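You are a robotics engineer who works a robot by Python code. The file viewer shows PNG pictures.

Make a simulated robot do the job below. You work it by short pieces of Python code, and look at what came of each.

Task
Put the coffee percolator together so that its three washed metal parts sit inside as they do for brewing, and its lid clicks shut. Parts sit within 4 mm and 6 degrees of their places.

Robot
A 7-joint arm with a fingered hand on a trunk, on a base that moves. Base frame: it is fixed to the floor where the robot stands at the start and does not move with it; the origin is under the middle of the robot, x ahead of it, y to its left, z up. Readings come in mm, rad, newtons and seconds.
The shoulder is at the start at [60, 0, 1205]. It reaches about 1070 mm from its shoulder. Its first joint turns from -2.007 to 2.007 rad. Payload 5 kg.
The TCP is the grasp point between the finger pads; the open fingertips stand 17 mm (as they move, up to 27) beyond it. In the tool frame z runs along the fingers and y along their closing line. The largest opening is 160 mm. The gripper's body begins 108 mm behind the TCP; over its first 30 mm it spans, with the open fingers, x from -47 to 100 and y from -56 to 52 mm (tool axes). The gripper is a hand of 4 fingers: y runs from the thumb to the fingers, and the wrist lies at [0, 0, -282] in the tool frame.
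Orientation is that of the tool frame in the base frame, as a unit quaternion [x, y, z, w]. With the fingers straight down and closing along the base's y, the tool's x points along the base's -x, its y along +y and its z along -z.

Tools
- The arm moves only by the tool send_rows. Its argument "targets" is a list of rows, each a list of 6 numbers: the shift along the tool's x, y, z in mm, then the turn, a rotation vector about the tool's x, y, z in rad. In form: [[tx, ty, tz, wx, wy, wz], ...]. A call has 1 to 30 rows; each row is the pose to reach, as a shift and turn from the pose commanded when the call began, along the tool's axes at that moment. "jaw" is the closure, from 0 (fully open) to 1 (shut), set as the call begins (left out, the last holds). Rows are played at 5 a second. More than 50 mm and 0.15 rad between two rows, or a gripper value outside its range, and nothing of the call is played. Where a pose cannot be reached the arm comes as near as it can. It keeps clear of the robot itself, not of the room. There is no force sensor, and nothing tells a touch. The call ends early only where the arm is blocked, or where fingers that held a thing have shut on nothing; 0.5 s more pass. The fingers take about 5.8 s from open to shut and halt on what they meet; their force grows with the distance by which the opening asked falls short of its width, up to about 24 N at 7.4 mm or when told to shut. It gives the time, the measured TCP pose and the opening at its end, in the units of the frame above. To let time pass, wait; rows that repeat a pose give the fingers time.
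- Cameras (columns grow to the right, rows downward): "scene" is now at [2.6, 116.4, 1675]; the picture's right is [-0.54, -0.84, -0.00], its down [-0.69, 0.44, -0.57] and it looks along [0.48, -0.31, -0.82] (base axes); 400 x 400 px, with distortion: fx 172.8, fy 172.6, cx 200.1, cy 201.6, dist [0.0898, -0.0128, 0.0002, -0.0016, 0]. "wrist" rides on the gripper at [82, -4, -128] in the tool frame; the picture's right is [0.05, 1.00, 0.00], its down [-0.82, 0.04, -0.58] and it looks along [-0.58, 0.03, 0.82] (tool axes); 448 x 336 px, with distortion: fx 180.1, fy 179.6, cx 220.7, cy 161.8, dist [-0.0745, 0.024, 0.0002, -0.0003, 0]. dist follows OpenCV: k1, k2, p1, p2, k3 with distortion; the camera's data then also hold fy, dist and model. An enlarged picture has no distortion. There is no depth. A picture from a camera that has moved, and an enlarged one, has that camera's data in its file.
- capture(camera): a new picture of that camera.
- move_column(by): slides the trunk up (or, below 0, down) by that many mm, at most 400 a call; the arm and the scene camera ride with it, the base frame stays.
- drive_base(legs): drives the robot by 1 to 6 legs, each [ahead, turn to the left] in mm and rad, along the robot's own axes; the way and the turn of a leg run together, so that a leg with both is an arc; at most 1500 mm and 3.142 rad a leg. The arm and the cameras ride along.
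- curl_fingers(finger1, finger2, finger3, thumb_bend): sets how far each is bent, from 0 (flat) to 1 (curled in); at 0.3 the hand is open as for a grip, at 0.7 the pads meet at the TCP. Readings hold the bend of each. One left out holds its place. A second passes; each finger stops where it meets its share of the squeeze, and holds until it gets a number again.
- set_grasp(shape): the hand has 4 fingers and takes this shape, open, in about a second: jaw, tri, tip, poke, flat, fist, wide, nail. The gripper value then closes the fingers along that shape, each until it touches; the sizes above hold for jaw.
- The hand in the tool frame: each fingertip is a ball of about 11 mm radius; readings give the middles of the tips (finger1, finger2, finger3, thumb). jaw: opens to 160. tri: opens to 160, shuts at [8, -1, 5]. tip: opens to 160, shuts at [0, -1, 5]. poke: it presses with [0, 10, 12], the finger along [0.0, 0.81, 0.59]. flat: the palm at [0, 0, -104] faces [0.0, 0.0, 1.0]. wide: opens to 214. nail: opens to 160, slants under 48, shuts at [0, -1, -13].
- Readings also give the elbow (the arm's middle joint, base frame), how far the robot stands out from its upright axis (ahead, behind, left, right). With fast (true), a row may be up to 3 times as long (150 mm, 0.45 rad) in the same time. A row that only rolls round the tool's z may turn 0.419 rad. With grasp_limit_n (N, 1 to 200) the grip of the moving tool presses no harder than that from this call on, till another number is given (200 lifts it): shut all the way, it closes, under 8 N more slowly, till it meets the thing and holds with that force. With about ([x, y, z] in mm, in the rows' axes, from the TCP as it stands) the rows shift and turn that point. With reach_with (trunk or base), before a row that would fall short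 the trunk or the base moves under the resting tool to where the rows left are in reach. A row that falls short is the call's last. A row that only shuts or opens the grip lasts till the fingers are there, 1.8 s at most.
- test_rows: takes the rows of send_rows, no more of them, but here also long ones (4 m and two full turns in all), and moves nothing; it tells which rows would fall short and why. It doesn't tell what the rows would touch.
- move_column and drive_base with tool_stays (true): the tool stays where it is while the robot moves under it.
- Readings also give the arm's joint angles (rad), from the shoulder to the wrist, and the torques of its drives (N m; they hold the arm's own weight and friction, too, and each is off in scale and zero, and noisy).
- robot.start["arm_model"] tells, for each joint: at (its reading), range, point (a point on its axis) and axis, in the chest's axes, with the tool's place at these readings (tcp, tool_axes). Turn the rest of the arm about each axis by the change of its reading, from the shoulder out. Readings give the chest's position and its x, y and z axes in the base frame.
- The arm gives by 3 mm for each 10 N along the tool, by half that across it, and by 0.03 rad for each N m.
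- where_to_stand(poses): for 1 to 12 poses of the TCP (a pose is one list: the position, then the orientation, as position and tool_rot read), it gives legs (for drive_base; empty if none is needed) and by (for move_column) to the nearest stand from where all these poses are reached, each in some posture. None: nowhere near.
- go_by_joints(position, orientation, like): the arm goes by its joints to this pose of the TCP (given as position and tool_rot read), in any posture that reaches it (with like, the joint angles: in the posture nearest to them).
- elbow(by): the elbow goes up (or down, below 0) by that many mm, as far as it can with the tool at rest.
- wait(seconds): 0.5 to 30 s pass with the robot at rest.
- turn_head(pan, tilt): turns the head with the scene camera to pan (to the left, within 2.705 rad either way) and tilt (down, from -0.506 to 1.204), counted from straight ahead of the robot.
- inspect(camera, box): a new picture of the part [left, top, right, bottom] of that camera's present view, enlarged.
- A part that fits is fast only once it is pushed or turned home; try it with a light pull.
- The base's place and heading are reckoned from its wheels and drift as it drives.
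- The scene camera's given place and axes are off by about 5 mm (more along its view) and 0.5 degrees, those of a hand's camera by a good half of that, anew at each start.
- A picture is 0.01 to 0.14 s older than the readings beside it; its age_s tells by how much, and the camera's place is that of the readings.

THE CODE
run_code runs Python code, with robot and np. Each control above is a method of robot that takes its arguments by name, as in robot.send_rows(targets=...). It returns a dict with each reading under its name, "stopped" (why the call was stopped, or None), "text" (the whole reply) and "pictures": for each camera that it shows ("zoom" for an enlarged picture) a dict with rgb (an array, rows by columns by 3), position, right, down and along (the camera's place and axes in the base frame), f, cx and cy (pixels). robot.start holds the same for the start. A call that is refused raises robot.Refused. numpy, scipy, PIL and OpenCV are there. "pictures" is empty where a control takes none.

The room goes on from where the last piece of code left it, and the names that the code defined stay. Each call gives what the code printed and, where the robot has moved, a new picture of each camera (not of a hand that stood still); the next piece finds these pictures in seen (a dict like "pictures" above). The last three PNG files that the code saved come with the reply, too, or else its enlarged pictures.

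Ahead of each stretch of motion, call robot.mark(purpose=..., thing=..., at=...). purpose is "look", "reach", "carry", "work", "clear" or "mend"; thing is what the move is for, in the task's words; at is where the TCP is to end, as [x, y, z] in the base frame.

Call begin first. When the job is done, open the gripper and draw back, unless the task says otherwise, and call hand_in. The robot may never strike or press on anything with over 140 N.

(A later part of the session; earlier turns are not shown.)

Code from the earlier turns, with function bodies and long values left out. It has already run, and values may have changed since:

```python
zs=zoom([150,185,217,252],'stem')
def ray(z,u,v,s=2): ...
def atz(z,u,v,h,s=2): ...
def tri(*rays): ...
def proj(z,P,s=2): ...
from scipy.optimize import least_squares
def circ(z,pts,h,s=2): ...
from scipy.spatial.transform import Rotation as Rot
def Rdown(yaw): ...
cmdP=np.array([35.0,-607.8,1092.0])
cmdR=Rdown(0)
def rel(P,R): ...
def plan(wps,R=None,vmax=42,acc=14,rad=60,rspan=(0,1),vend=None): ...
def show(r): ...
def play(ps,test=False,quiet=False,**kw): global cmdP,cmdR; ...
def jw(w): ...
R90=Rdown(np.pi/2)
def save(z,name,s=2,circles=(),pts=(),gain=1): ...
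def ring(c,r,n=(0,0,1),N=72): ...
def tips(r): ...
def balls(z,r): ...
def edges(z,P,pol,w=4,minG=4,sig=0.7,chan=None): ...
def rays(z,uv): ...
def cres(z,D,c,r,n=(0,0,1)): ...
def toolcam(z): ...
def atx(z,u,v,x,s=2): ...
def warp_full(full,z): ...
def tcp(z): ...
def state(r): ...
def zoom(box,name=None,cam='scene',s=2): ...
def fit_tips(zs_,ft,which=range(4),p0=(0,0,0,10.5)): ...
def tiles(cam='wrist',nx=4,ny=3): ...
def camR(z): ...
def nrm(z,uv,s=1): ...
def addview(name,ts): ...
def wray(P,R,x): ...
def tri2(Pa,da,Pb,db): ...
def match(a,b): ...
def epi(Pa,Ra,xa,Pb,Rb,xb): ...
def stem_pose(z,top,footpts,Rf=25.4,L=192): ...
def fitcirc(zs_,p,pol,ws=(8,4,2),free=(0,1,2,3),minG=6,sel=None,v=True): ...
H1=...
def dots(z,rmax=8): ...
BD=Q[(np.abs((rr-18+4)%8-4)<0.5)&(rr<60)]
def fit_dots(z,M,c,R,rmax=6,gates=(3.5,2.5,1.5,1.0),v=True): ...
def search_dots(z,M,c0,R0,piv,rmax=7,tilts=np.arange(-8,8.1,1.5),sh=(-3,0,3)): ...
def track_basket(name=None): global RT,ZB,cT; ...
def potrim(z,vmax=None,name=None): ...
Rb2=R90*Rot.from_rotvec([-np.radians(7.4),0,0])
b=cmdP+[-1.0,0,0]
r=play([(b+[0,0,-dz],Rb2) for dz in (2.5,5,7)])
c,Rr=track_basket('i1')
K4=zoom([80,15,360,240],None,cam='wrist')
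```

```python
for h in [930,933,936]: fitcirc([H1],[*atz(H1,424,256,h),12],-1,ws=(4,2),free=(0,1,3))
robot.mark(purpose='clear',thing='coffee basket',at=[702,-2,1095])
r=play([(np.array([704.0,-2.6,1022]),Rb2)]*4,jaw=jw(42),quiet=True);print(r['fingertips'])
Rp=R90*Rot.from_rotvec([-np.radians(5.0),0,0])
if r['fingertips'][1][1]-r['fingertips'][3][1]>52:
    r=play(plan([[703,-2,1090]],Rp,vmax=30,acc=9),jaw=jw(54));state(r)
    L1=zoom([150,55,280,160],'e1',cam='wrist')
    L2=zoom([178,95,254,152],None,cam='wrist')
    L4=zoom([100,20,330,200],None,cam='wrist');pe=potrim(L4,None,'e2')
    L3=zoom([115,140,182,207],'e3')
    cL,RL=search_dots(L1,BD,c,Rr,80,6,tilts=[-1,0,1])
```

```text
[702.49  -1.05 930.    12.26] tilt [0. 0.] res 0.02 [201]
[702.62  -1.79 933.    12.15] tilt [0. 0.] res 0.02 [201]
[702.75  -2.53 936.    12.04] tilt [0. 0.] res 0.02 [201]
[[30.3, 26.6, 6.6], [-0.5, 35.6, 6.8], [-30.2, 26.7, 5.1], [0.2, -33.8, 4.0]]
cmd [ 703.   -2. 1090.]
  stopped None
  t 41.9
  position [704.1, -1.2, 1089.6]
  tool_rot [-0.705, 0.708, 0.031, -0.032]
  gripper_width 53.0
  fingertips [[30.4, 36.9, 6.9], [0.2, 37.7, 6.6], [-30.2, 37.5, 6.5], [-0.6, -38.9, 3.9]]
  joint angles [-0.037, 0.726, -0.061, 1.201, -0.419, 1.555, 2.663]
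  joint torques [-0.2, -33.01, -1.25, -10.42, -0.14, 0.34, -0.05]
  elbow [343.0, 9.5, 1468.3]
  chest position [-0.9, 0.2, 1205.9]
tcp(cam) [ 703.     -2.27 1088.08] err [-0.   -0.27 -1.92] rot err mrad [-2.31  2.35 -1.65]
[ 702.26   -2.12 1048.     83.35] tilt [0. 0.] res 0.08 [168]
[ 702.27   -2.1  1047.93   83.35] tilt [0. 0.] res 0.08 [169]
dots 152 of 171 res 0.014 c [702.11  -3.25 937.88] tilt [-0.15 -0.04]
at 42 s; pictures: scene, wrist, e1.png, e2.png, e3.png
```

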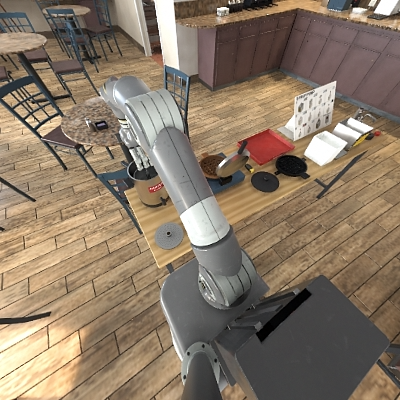

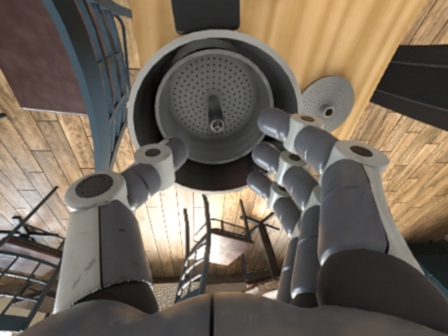

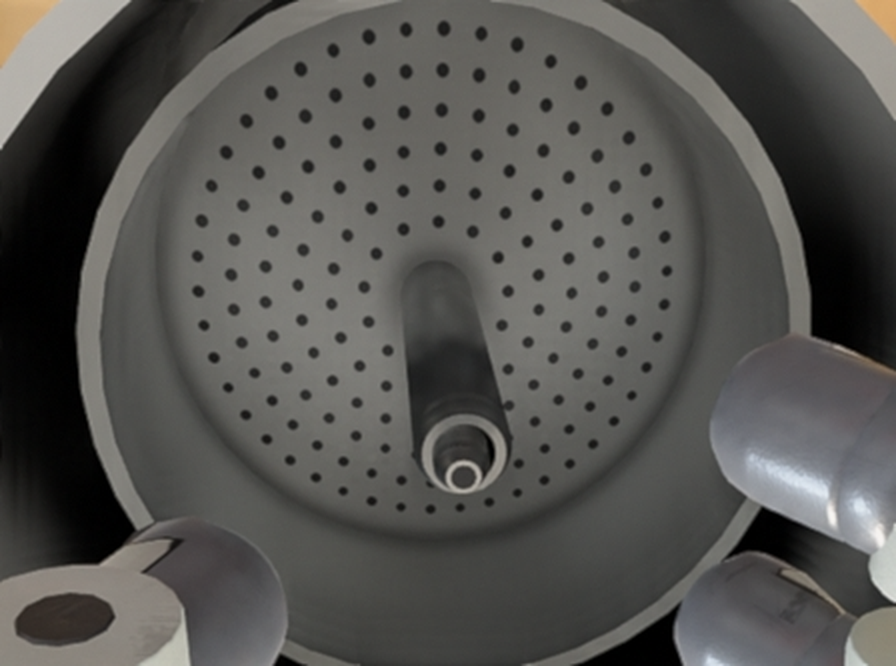

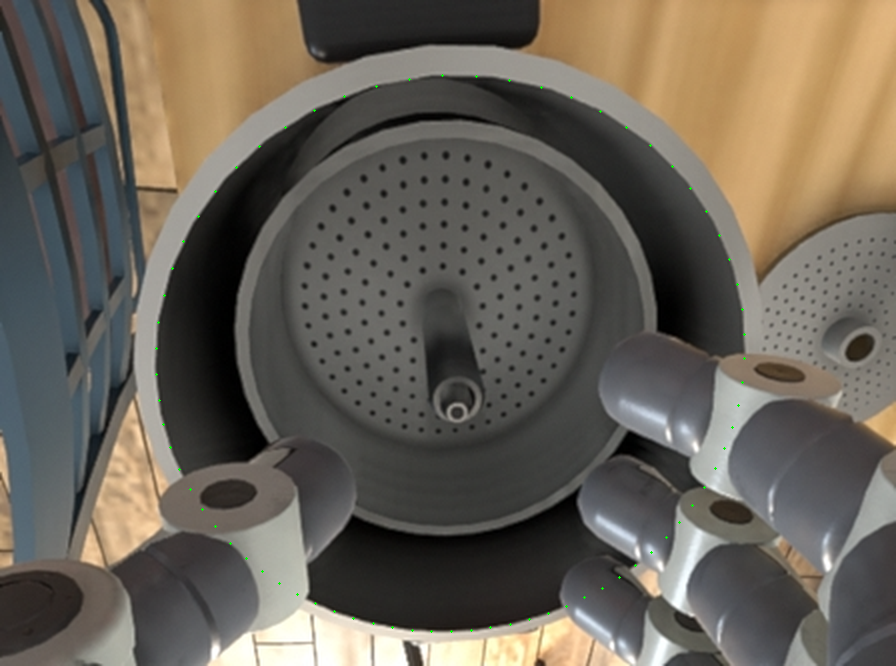

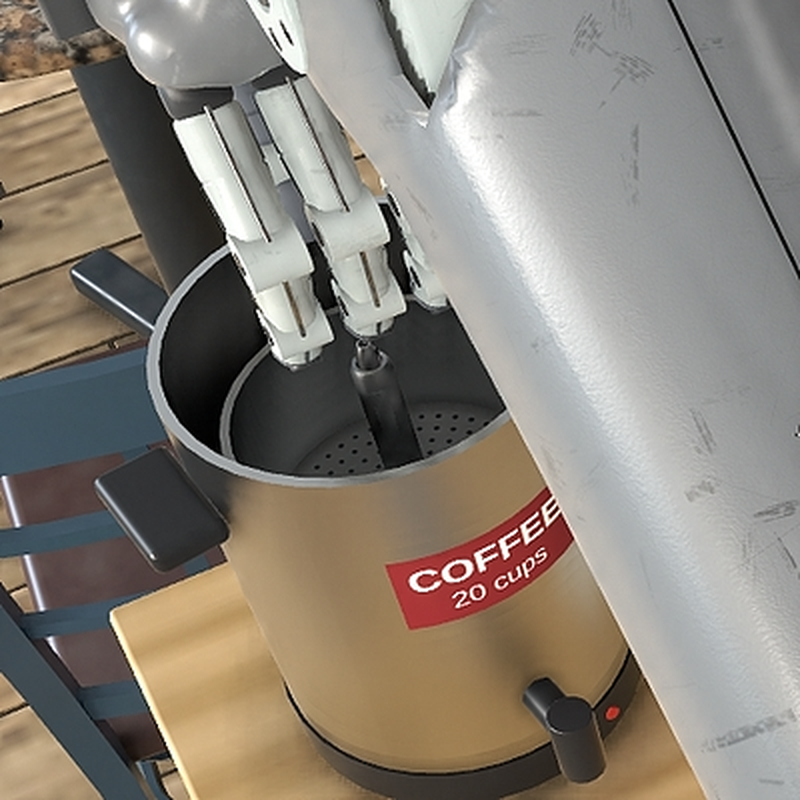

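```python
print('tube top',tri(ray(L1,464.5,454),ray(L3,370,361)),'stem top',tri(ray(L1,463,476),ray(L3,364,343)))
ps=plan([[470,38,1092],[420,46.5,882]],Rp,rad=110,vmax=42,acc=12)
for p_,R_ in ps: print(p_)
if play(ps,test=True):
    robot.mark(purpose='reach',thing='spreader plate',at=[420,46,832])
    r=play(ps);state(r)
    M1=zoom([140,50,290,185],'i1',cam='wrist')
    M2=zoom([180,90,256,147],'i2',cam='wrist')
    M3=zoom([140,195,207,262],'i3')
```

```text
tube top (array([ 701.7 ,   -1.13, 1028.27]), [np.float64(0.4052085400640102), np.float64(0.4052085400641885)]) stem top (array([ 702.67,   -1.35, 1038.07]), [np.float64(0.3608529035155006), np.float64(0.36085290351562177)])
[ 691.62   -0.05 1090.1 ]
[ 668.87    3.86 1090.29]
[ 634.73    9.72 1090.59]
[ 594.91   16.56 1090.93]
[ 555.13   23.39 1089.88]
[ 516.61   29.99 1080.18]
[ 483.31   35.7  1058.45]
[ 459.49   39.78 1026.31]
[445.47  42.17 988.59]
[436.03  43.77 949.33]
[428.02  45.14 915.67]
[422.67  46.05 893.22]
[420.   46.5 882. ]
13 every row is in reach
fingertips at the last pose, as now bent (base frame): [[383.0, 17.0, 879.0], [382.0, 47.0, 878.0], [383.0, 77.0, 879.0], [459.0, 47.0, 874.0]]
cmd [420.   46.5 882. ]
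  stopped None
  t 44.9
  position [419.6, 47.0, 882.7]
  tool_rot [-0.706, 0.707, 0.031, -0.033]
  gripper_width 53.5
  fingertips [[30.4, 36.9, 6.9], [0.2, 37.7, 6.6], [-30.2, 37.5, 6.5], [-0.6, -38.9, 3.9]]
  joint angles [-0.298, 0.52, -0.188, 2.304, 0.124, 0.494, 2.916]
  joint torques [0.39, -22.34, -1.13, -4.08, 0.01, 0.2, 0.0]
  elbow [278.0, 60.3, 1524.1]
  chest position [-0.9, 0.2, 1205.9]
tcp(cam) [417.91  46.02 881.55] err [-2.09 -0.48 -0.45] rot err mrad [-3.12  4.84 -0.86]
at 45 s; pictures: scene, wrist, i1.png, i2.png, i3.png
```

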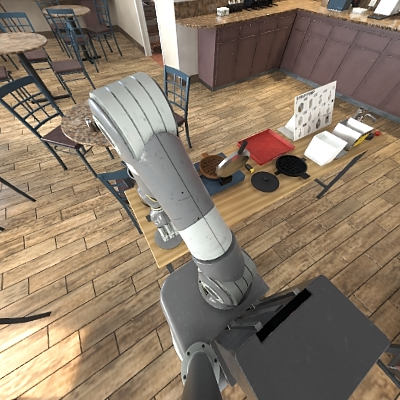

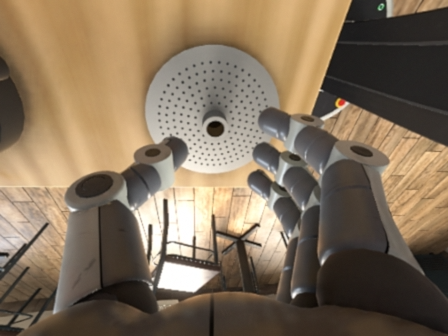

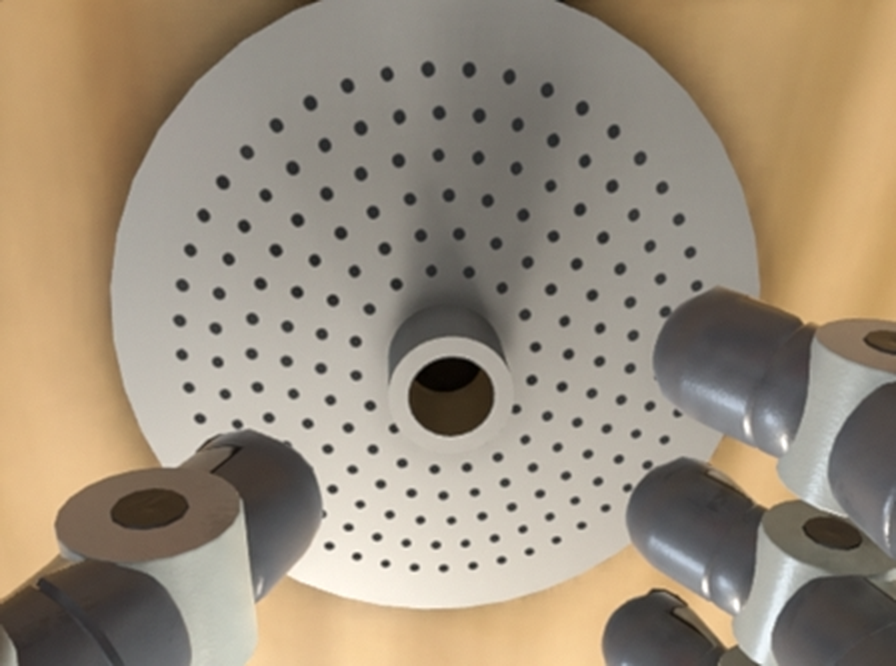

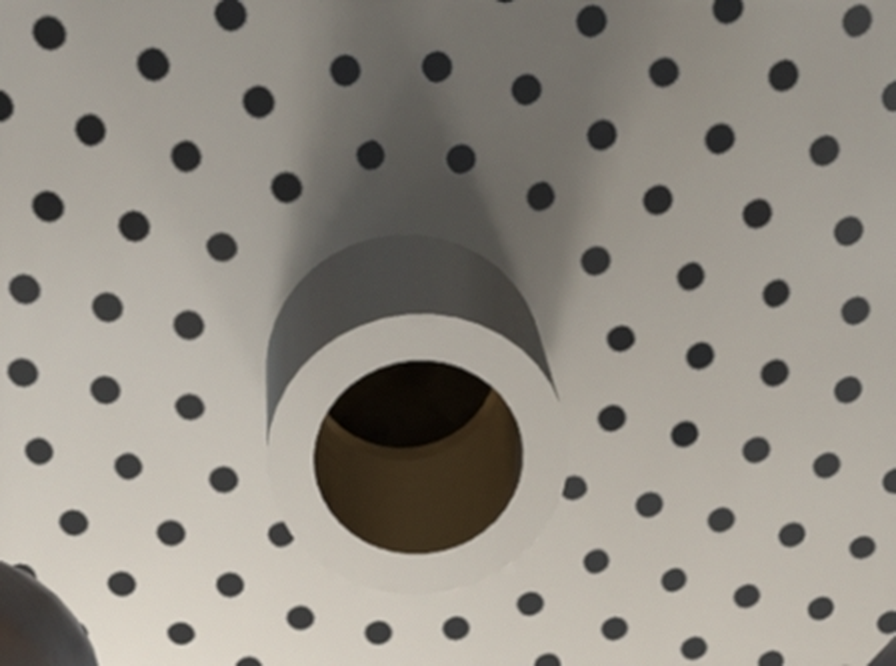

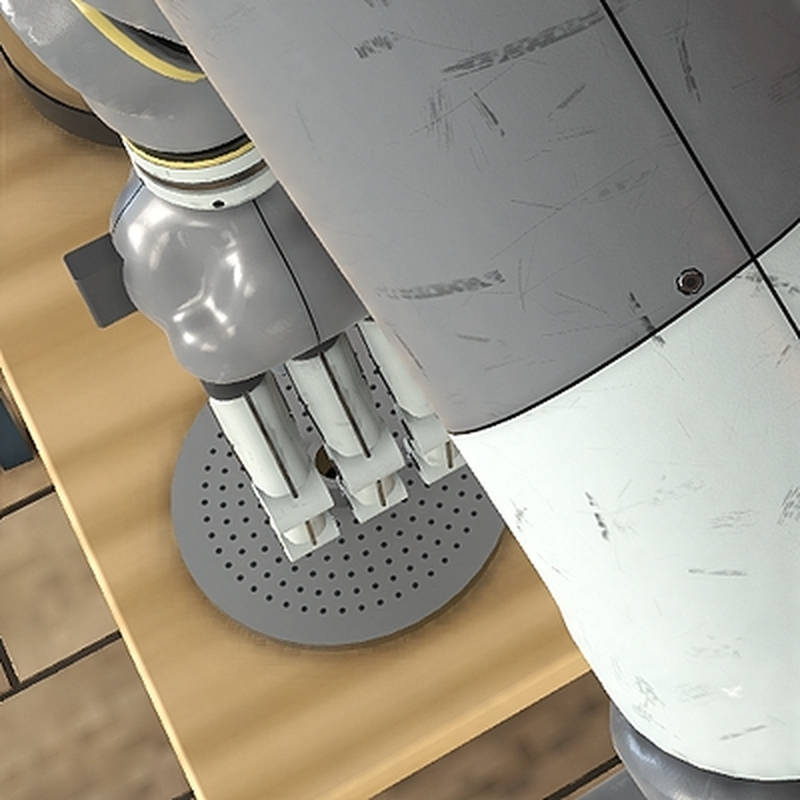

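```python
print('hub',tri(ray(M2,418,457),ray(zs,219,577)))
dm=dots(M1,6);print(len(dm))
for h in [810,813,816]:
    Q=np.array([atz(M1,u,v,h,1)[:2] for u,v in dm]);c=atz(M1,447,360,h)[:2]
    for it in range(4):
        rr=np.linalg.norm(Q-c,axis=1);m=(rr>56.5)&(rr<68)
        f=least_squares(lambda p:np.linalg.norm(Q[m]-p[:2],axis=1)-p[2],[*c,60],loss='cauchy');c=f.x[:2]
    print(h,f.x,m.sum(),np.abs(f.fun).mean())
    print(np.sort(np.linalg.norm(Q-c,axis=1))[::10])
for h in [830,833,836]: fitcirc([M2],[*atz(M2,418,457,h),9.7],1,ws=(5,2),free=(0,1,3))
print('outer',circ(M1,[(111,290),(180,100),(700,115),(759,270),(450,609),(150,460)],813),'hub',circ(M2,[(267,370),(310,272),(410,236),(505,275)],813))
for h in [800,805,810]: print('hub bottom',h,circ(M2,[(329,416),(360,439),(405,447),(455,430),(492,390)],h))
```

```text
hub (array([419.69,  46.65, 831.81]), [np.float64(0.6167911799526876), np.float64(0.6167911799527659)])
178
810 [419.25  46.75  62.93] 39 0.03707884371224788
[ 7.5  22.37 30.44 30.49 38.51 38.53 38.59 46.62 46.67 46.71 54.76 54.79
 54.85 54.88 62.89 62.92 62.96 63.01]
813 [419.47  45.51  61.98] 39 0.036520693829692676
[ 7.39 22.03 29.98 30.03 37.93 37.95 38.01 45.92 45.97 46.   53.93 53.97
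 54.03 54.06 61.94 61.97 62.01 62.05]
816 [419.69  44.27  61.03] 39 0.035962495647837954
[ 7.28 21.7  29.52 29.57 37.35 37.37 37.43 45.22 45.26 45.3  53.11 53.14
 53.2  53.23 60.99 61.02 61.06 61.1 ]
[419.1   47.26 830.     9.89] tilt [0. 0.] res 0.01 [240]
[419.35  45.87 833.     9.72] tilt [0. 0.] res 0.01 [240]
[419.59  44.48 836.     9.56] tilt [0. 0.] res 0.01 [240]
outer (array([419.86,  46.06,  77.07]), np.float64(0.9322514588184703)) hub (array([419.36,  45.47,  13.87]), np.float64(0.04584185369062865))
hub bottom 800 (array([418.78,  49.14,  10.48]), np.float64(0.10907385168032668))
hub bottom 805 (array([419.14,  47.11,  10.23]), np.float64(0.1064631798151705))
hub bottom 810 (array([419.49,  45.08,   9.98]), np.float64(0.10385250857096828))
at 45 s; pictures: none, as the robot has not moved
```

```python
cS0=np.array([419.47,45.51,813.])
Q=np.array([atz(M1,u,v,813,1) for u,v in dm])-cS0
rr=np.linalg.norm(Q,axis=1);SD=Q[(np.abs((rr-22+4)%8-4)<0.4)&(rr<64)&(rr>20)];print(len(SD))
r=play(plan([[421.8,46.3,830.5]],Rp,vmax=18,acc=7));P,R=state(r)
N1=zoom([130,60,300,200],'i1',cam='wrist')
cS,RS=search_dots(N1,SD,cS0,Rot.identity(),12,7,tilts=[0])
print('grip in tool',R.inv().apply(cS+[0,0,13]-P))
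N3=zoom([140,195,207,262],'i3')
```

```text
170
cmd [421.8  46.3 830.5]
  stopped None
  t 46.3
  position [421.8, 46.5, 831.3]
  tool_rot [-0.706, 0.707, 0.03, -0.031]
  gripper_width 53.6
  fingertips [[30.4, 36.9, 6.9], [0.2, 37.7, 6.6], [-30.2, 37.5, 6.5], [-0.6, -38.9, 3.9]]
  joint angles [-0.337, 0.675, -0.229, 2.272, 0.394, 0.382, 2.724]
  joint torques [0.74, -22.49, -1.99, -2.52, -0.07, 0.19, -0.01]
  elbow [320.3, 81.2, 1485.0]
  chest position [-1.0, 0.3, 1206.2]
tcp(cam) [420.88  45.6  828.6 ] err [-0.92 -0.7  -1.9 ] rot err mrad [-2.27  3.18  0.9 ]
dots 132 of 148 res 0.037 c [419.97  45.37 812.55] tilt [ 0.12 -0.03]
grip in tool [0.22 0.63 3.12]
at 46 s; pictures: scene, wrist, i1.png, i3.png
```

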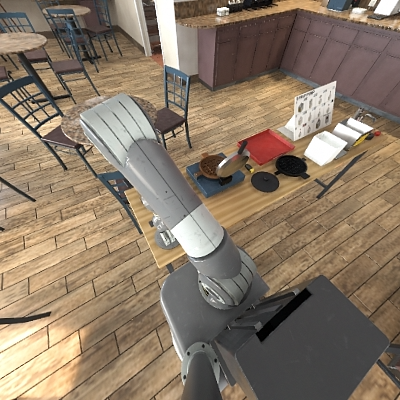

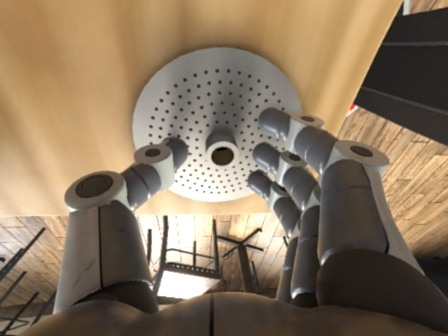

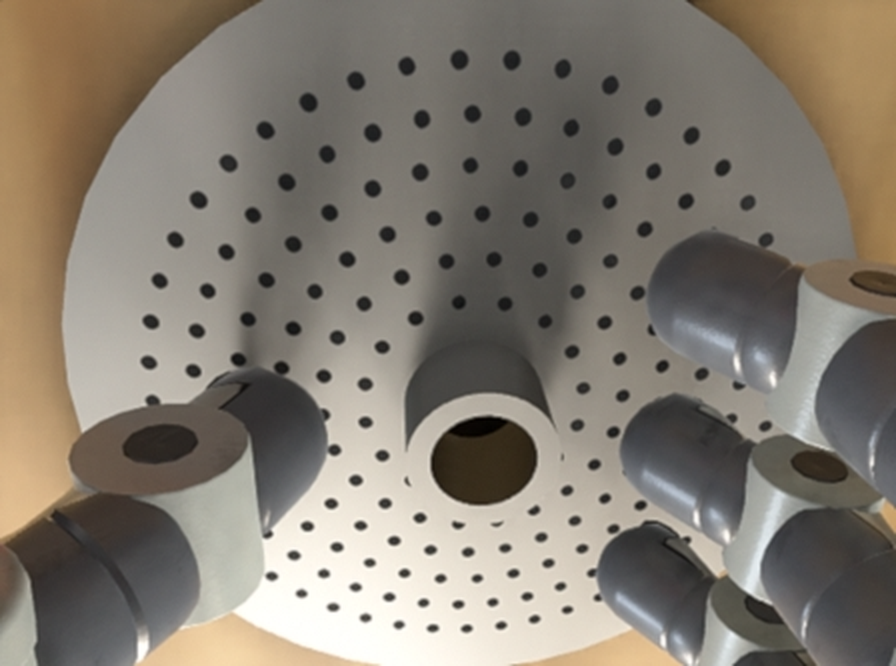

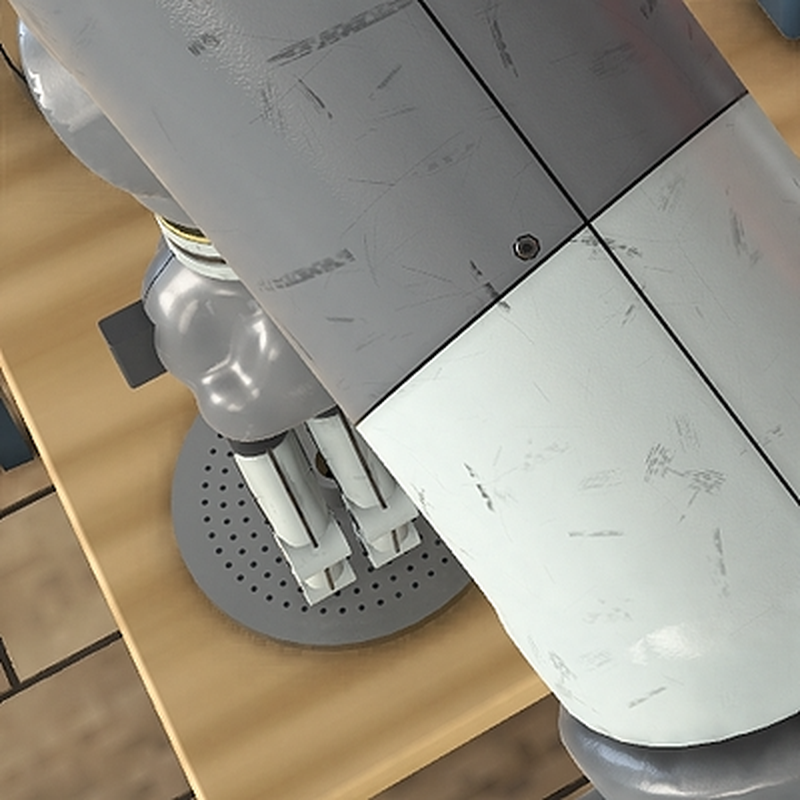

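```python
r=play([(cmdP,cmdR)],jaw=1.0,grasp_limit_n=14);P,R=state(r)
sT,sR=R.inv().apply(cS-P),R.inv()*RS
def track_spr(name=None):
    global sT,sR
    z_=zoom([130,60,300,200],name,cam='wrist');P,R=tcp(z_)
    c,Rr=search_dots(z_,SD,P+R.apply(sT),R*sR,12,7,tilts=[-8,-4,0,4,8])
    sT,sR=R.inv().apply(c-P),R.inv()*Rr
    print(' in tool: plate',sT,'axis deg',np.degrees(sR.apply([0,0,-1])[:2]))
    n=Rr.apply([0,0,1])
    if name: save(z_,name,circles=[ring(c,77,n),ring(c+20.8*n,9.7,n,24)])
    return c,Rr
track_spr('i0')
if 18<r['fingertips'][1][1]-r['fingertips'][3][1]-23<28:
    robot.mark(purpose='carry',thing='spreader plate',at=[702,-1,1024])
    r=play(plan([cmdP+[0,0,24]],vmax=10,acc=4));state(r)
    track_spr('i1')
```

```text
cmd [421.8  46.3 830.5]
  stopped None
  t 49.0
  position [421.5, 46.4, 829.6]
  tool_rot [-0.706, 0.707, 0.031, -0.033]
  gripper_width 14.6
  fingertips [[30.8, 3.4, 3.6], [-0.1, 24.9, 7.3], [-29.6, 2.4, 4.6], [0.7, -21.2, 2.9]]
  joint angles [-0.337, 0.677, -0.23, 2.269, 0.391, 0.386, 2.724]
  joint torques [-0.26, -22.87, -2.3, -3.33, -0.15, 0.33, -0.04]
  elbow [320.3, 81.2, 1485.0]
  chest position [-0.8, 0.2, 1206.2]
tcp(cam) [420.21  46.17 828.01] err [-1.59 -0.13 -2.49] rot err mrad [-1.27  4.99 -2.29]
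dots 89 of 100 res 0.044 c [418.39  46.45 813.76] tilt [-0.82 -0.04]
 in tool: plate [-0.29  0.5  14.36] axis deg [-0.11 -6.09]
cmd [421.8  46.3 854.5]
  stopped None
  t 50.4
  position [422.4, 46.9, 853.8]
  tool_rot [-0.706, 0.707, 0.031, -0.032]
  gripper_width 13.9
  fingertips [[30.8, 3.4, 3.6], [-0.1, 24.9, 7.3], [-29.6, 2.4, 4.6], [0.7, -21.2, 2.9]]
  joint angles [-0.419, 0.621, -0.319, 2.285, 0.405, 0.461, 2.679]
  joint torques [-0.38, -22.5, -2.72, -3.83, -0.15, 0.31, 0.03]
  elbow [296.2, 93.2, 1498.2]
  chest position [-0.9, 0.2, 1206.1]
tcp(cam) [421.87  46.31 853.56] err [ 0.07  0.01 -0.94] rot err mrad [-1.66  3.9  -1.28]
dots 90 of 101 res 0.054 c [420.29  46.55 839.08] tilt [-1.61  0.11]
 in tool: plate [-0.27  0.26 14.57] axis deg [ 0.01 -6.82]
at 50 s; pictures: scene, wrist, i0.png, i1.png
```

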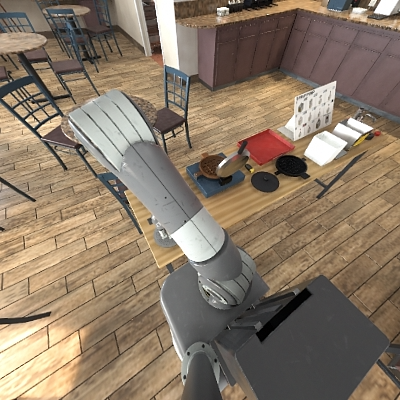

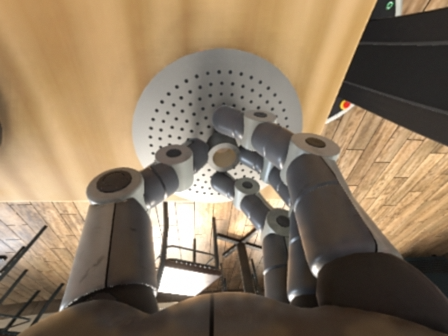

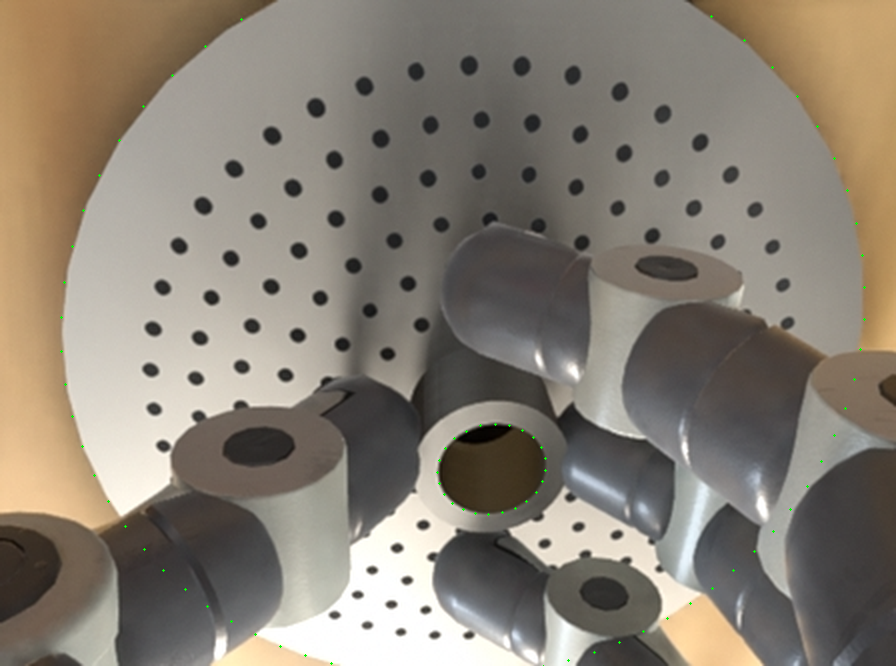

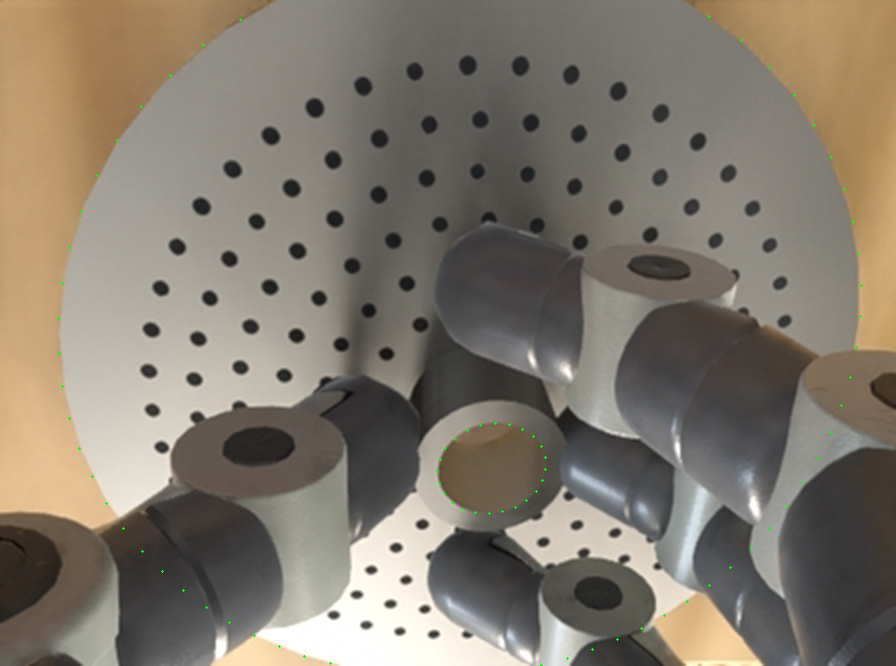

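```python
Rp2=R90*Rot.from_rotvec([-np.radians(6.3),0,0])
tgt=np.array([702.3,-1.6,1064])-Rp2.apply(sT);print(tgt)
ps=plan([[480,36,1102],[690,0,1100],tgt],Rp2,rad=[100,20],vmax=36,acc=8,rspan=(0.1,0.8))
for p_,R_ in ps:
    q=p_+R_.apply(sT);print(q,'%.0f'%np.hypot(q[0]-702,q[1]))
if play(ps,test=True):
    r=play(ps);state(r)
    c,Rr=track_spr('i1')
    K4=zoom([100,15,340,200],None,cam='wrist');pe=potrim(K4,200,'e2')
    K3=zoom([108,128,178,198],'e3')
```

```text
[ 704.15   -1.87 1078.45]
[422.02  46.26 847.44] 284
[425.51  45.64 862.29] 280
[430.75  44.71 884.57] 275
[437.71  43.48 914.28] 268
[445.53  42.08 947.7 ] 260
[453.35  40.69 981.12] 252
[ 462.84   39.02 1014.06] 242
[ 479.07   36.19 1044.05] 226
[ 503.53   31.96 1067.51] 201
[ 534.28   26.67 1081.43] 170
[ 567.66   20.93 1086.45] 136
[ 601.49   15.12 1086.37] 102
[ 635.34    9.32 1086.05] 67
[ 665.44    4.16 1085.77] 37
[ 687.16    0.56 1080.72] 15
[ 698.09   -1.04 1070.34] 4
[ 702.3   -1.6 1064. ] 2
17 every row is in reach
fingertips at the last pose, as now bent (base frame): [[701.0, -31.0, 1075.0], [680.0, -1.0, 1074.0], [701.0, 29.0, 1075.0], [725.0, -1.0, 1073.0]]
cmd [ 704.15   -1.87 1078.45]
  stopped None
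  t 54.3
  position [705.1, -2.2, 1078.1]
  tool_rot [-0.705, 0.707, 0.039, -0.038]
  gripper_width 10.1
  fingertips [[30.8, 0.7, 3.9], [-0.1, 24.9, 7.3], [-29.9, 1.2, 4.6], [0.5, -21.2, 4.7]]
  joint angles [-0.283, 0.81, -0.515, 1.176, -0.122, 1.621, 2.449]
  joint torques [-0.28, -34.79, -5.76, -9.55, -0.07, 0.18, -0.03]
  elbow [354.7, 66.7, 1450.6]
  chest position [-0.7, 0.3, 1206.2]
tcp(cam) [ 705.14   -2.35 1075.4 ] err [ 0.99 -0.48 -3.05] rot err mrad [ 1.92  1.4  -0.5 ]
dots 86 of 96 res 0.035 c [ 703.11   -2.05 1060.22] tilt [-0.05 -0.05]
 in tool: plate [-0.26  0.34 15.31] axis deg [ 0.06 -6.42]
[ 702.86   -0.72 1048.     83.35] tilt [0. 0.] res 0.16 [98]
[ 702.77   -0.85 1046.69   83.35] tilt [0. 0.] res 0.08 [99]
at 54 s; pictures: scene, wrist, i1.png, e2.png, e3.png
```

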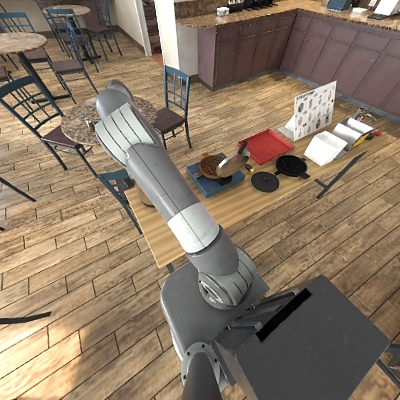

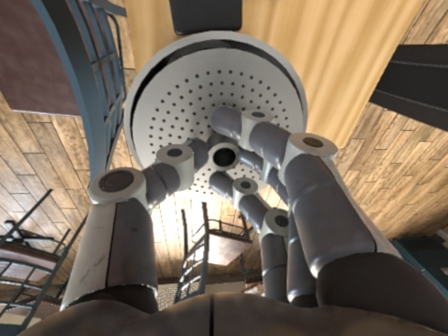

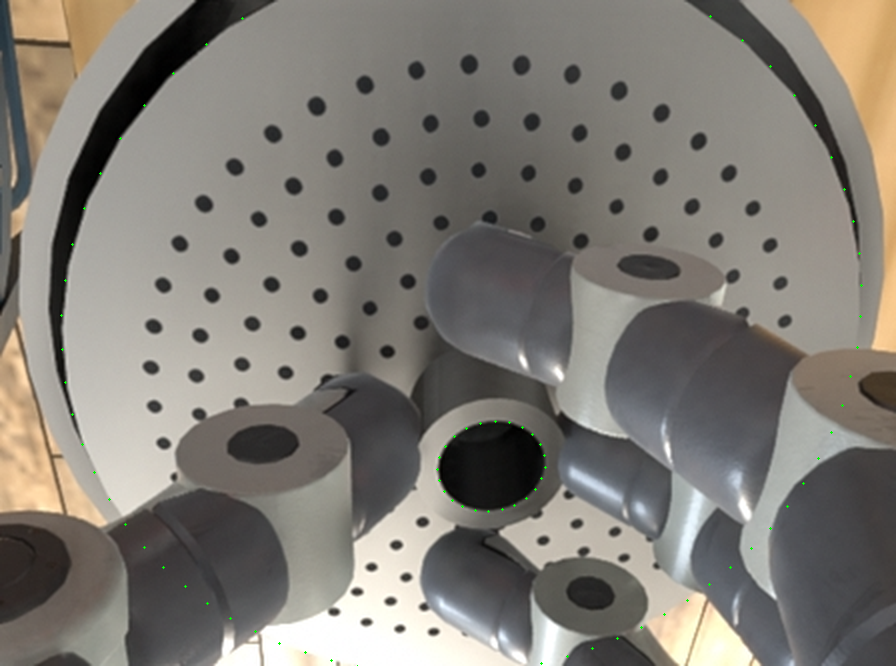

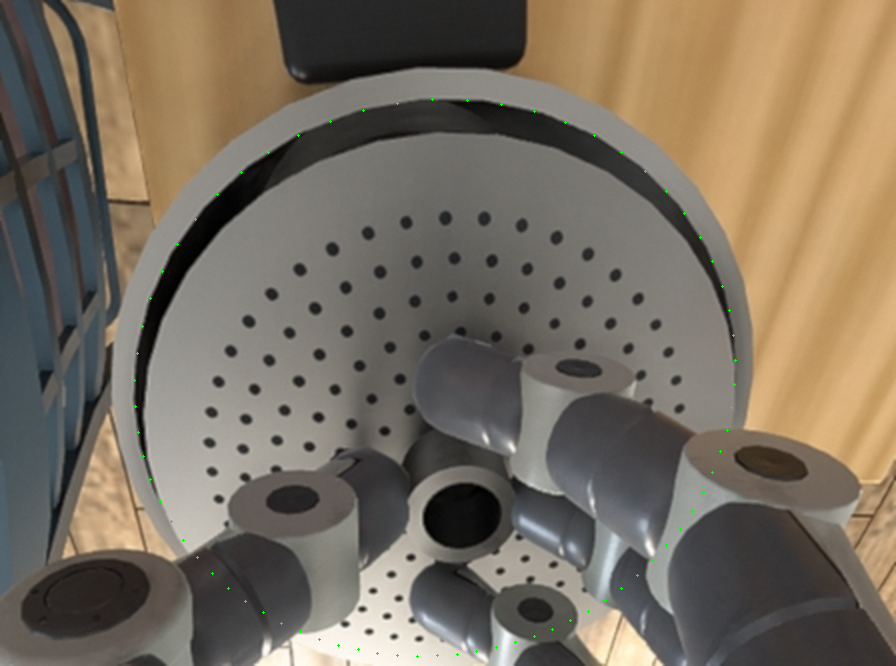

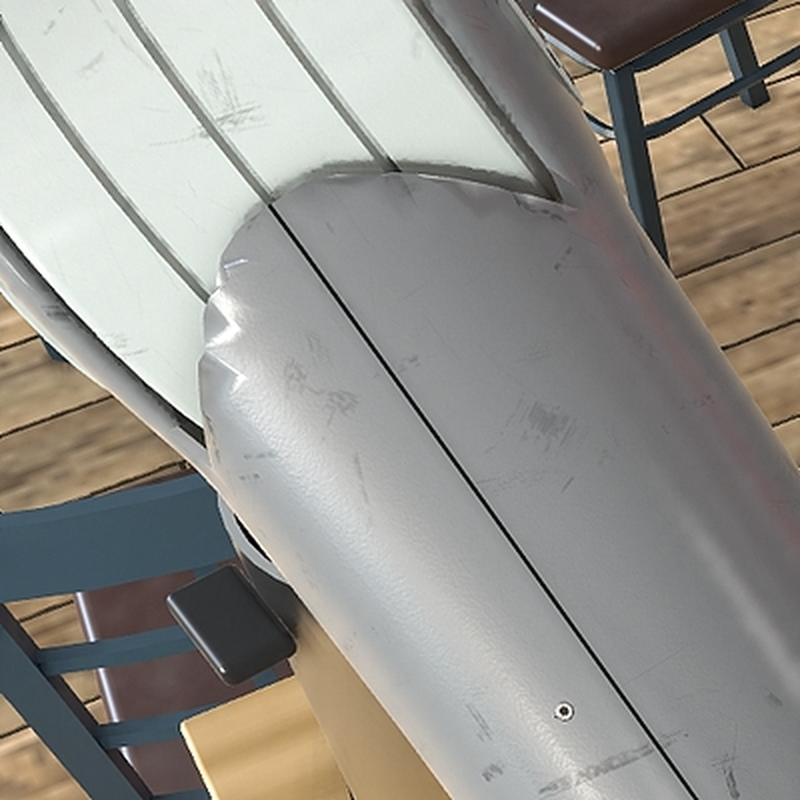

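```python
b=cmdP+[-1.0,0.1,0]
r=play([(b+[0,0,-dz],Rp2) for dz in (4,10,16,21,25,29,32,35)]);state(r)
c,Rr=track_spr('i1')
K4=zoom([80,15,360,240],None,cam='wrist');pe=potrim(K4,200)
```

```text
cmd [ 703.15   -1.77 1043.45]
  stopped None
  t 56.1
  position [703.3, -1.3, 1042.7]
  tool_rot [-0.705, 0.707, 0.038, -0.038]
  gripper_width 10.1
  fingertips [[30.8, 0.7, 3.9], [-0.1, 24.9, 7.3], [-29.9, 1.2, 4.6], [0.5, -21.2, 4.7]]
  joint angles [-0.286, 0.84, -0.508, 1.218, -0.072, 1.532, 2.473]
  joint torques [0.25, -35.04, -5.49, -9.42, -0.04, 0.17, 0.01]
  elbow [365.9, 68.9, 1437.8]
  chest position [-0.7, 0.2, 1206.2]
tcp(cam) [ 703.56   -1.49 1042.57] err [ 0.4   0.28 -0.88] rot err mrad [ 1.3   2.68 -2.65]
dots 88 of 98 res 0.046 c [ 701.5    -1.2  1027.41] tilt [0.11 0.  ]
 in tool: plate [-0.26  0.34 15.29] axis deg [ 0.08 -6.33]
[ 701.81   -0.99 1048.     83.35] tilt [0. 0.] res 0.13 [109]
[ 701.92   -0.85 1048.86   83.35] tilt [0. 0.] res 0.07 [106]
at 56 s; pictures: scene, wrist, i1.png
```

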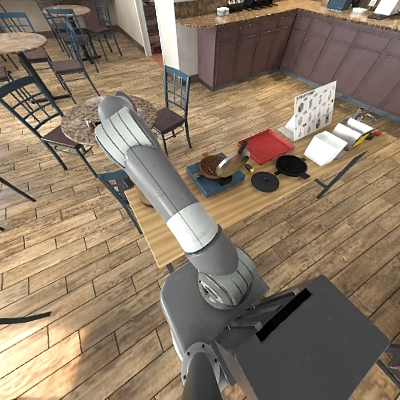

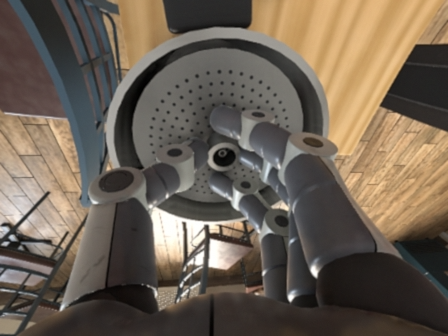

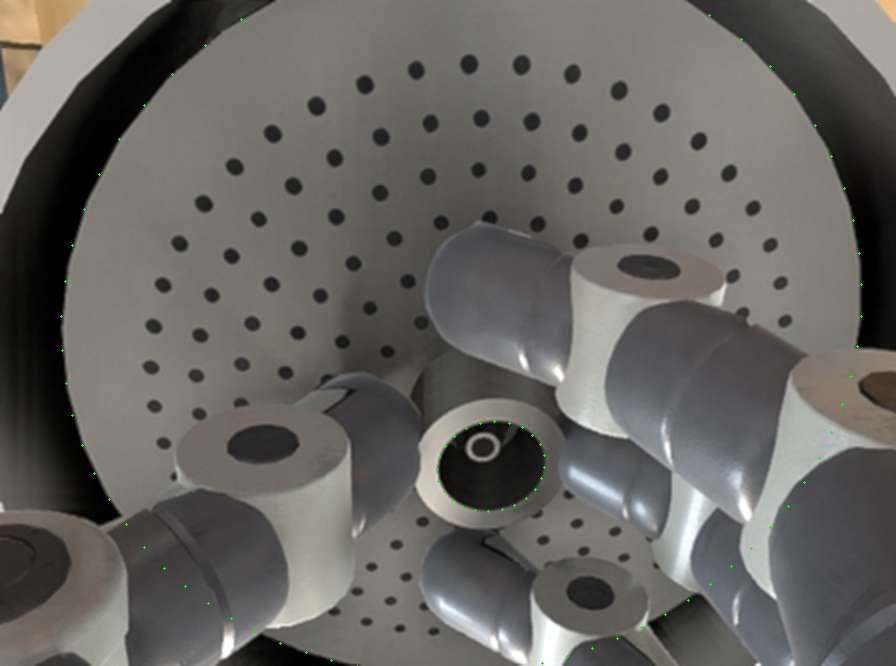

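```python
b=cmdP+[0,-0.4,0]
r=play([(b+[0,0,-dz],Rp2) for dz in (3,8,13,16.5,19,21)]);state(r)
c,Rr=track_spr('i1')
K4=zoom([80,15,360,240],None,cam='wrist');pe=potrim(K4,200)
```

```text
cmd [ 703.15   -2.17 1022.45]
  stopped None
  t 57.6
  position [704.5, -2.1, 1023.7]
  tool_rot [-0.705, 0.707, 0.039, -0.038]
  gripper_width 10.1
  fingertips [[30.8, 0.7, 3.9], [-0.1, 24.9, 7.3], [-29.9, 1.2, 4.6], [0.5, -21.2, 4.7]]
  joint angles [-0.284, 0.859, -0.504, 1.234, -0.044, 1.489, 2.484]
  joint torques [-0.33, -32.81, -5.26, -8.9, 0.02, 0.17, -0.04]
  elbow [366.9, 68.6, 1428.9]
  chest position [-1.0, 0.2, 1206.3]
tcp(cam) [ 703.94   -3.49 1023.55] err [ 0.79 -1.32  1.1 ] rot err mrad [ 2.13 -2.19 -2.31]
dots 89 of 102 res 0.049 c [ 701.89   -3.2  1008.56] tilt [-0.01 -0.01]
 in tool: plate [-0.25  0.43 15.13] axis deg [ 0.11 -6.17]
[ 702.09   -1.69 1048.     83.35] tilt [0. 0.] res 0.15 [93]
[ 702.49   -1.55 1049.24   83.35] tilt [0. 0.] res 0.07 [99]
at 58 s; pictures: scene, wrist, i1.png
```

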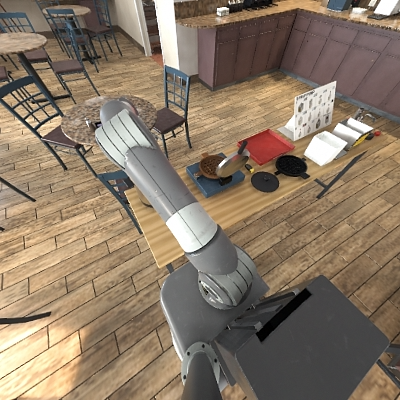

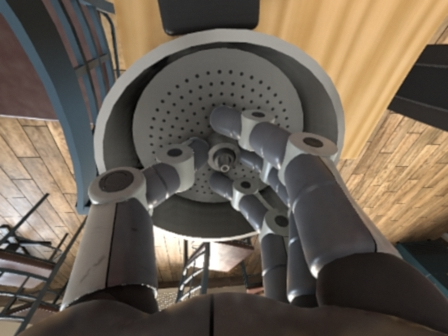

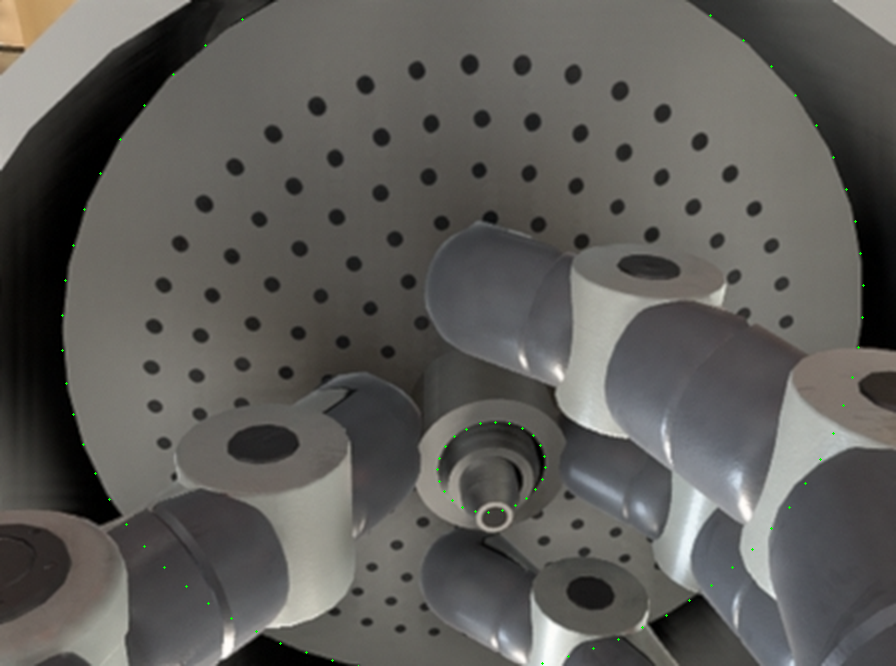

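```python
robot.mark(purpose='clear',thing='spreader plate',at=[702,-2,1092])
r=play([(np.array([703.0,-1.8,1024.5]),Rp2)]*4,jaw=jw(46),quiet=True);print(r['fingertips'])
Rl=R90*Rot.from_rotvec([-np.radians(3.5),0,0])
if r['fingertips'][1][1]-r['fingertips'][3][1]>60:
    r=play(plan([[702.5,-2,1092]],Rl,vmax=30,acc=9));state(r)
    O1=zoom([140,50,290,185],'e1',cam='wrist')
    O4=zoom([100,20,330,200],None,cam='wrist');pe=potrim(O4,None)
    cO,RO=search_dots(O1,SD,c,Rr,12,6,tilts=[0])
    O3=zoom([235,150,302,217],None);save(O3,'e3',3)
```

```text
[[29.4, 29.4, 5.3], [0.1, 36.0, 6.5], [-30.0, 29.4, 6.2], [-0.4, -37.7, 3.9]]
cmd [ 702.5   -2.  1092. ]
  stopped None
  t 60.3
  position [702.9, -1.7, 1092.3]
  tool_rot [-0.706, 0.708, 0.024, -0.022]
  gripper_width 45.9
  fingertips [[29.9, 32.9, 6.3], [0.5, 33.7, 5.7], [-30.2, 33.6, 5.6], [-0.1, -36.8, 3.8]]
  joint angles [-0.309, 0.756, -0.536, 1.237, -0.094, 1.56, 2.464]
  joint torques [-0.49, -33.32, -5.51, -9.72, -0.04, 0.09, -0.03]
  elbow [341.9, 67.4, 1463.7]
  chest position [-0.7, 0.2, 1206.2]
tcp(cam) [ 702.48   -1.65 1090.31] err [-0.02  0.35 -1.69] rot err mrad [ 1.85  6.23 -0.94]
[ 702.56   -0.77 1048.     83.35] tilt [0. 0.] res 0.17 [165]
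[ 702.66   -0.69 1047.48   83.35] tilt [0. 0.] res 0.07 [165]
dots 167 of 182 res 0.028 c [ 701.36   -1.69 1007.33] tilt [-0.05  0.  ]
at 60 s; pictures: scene, wrist, e1.png, e3.png
```

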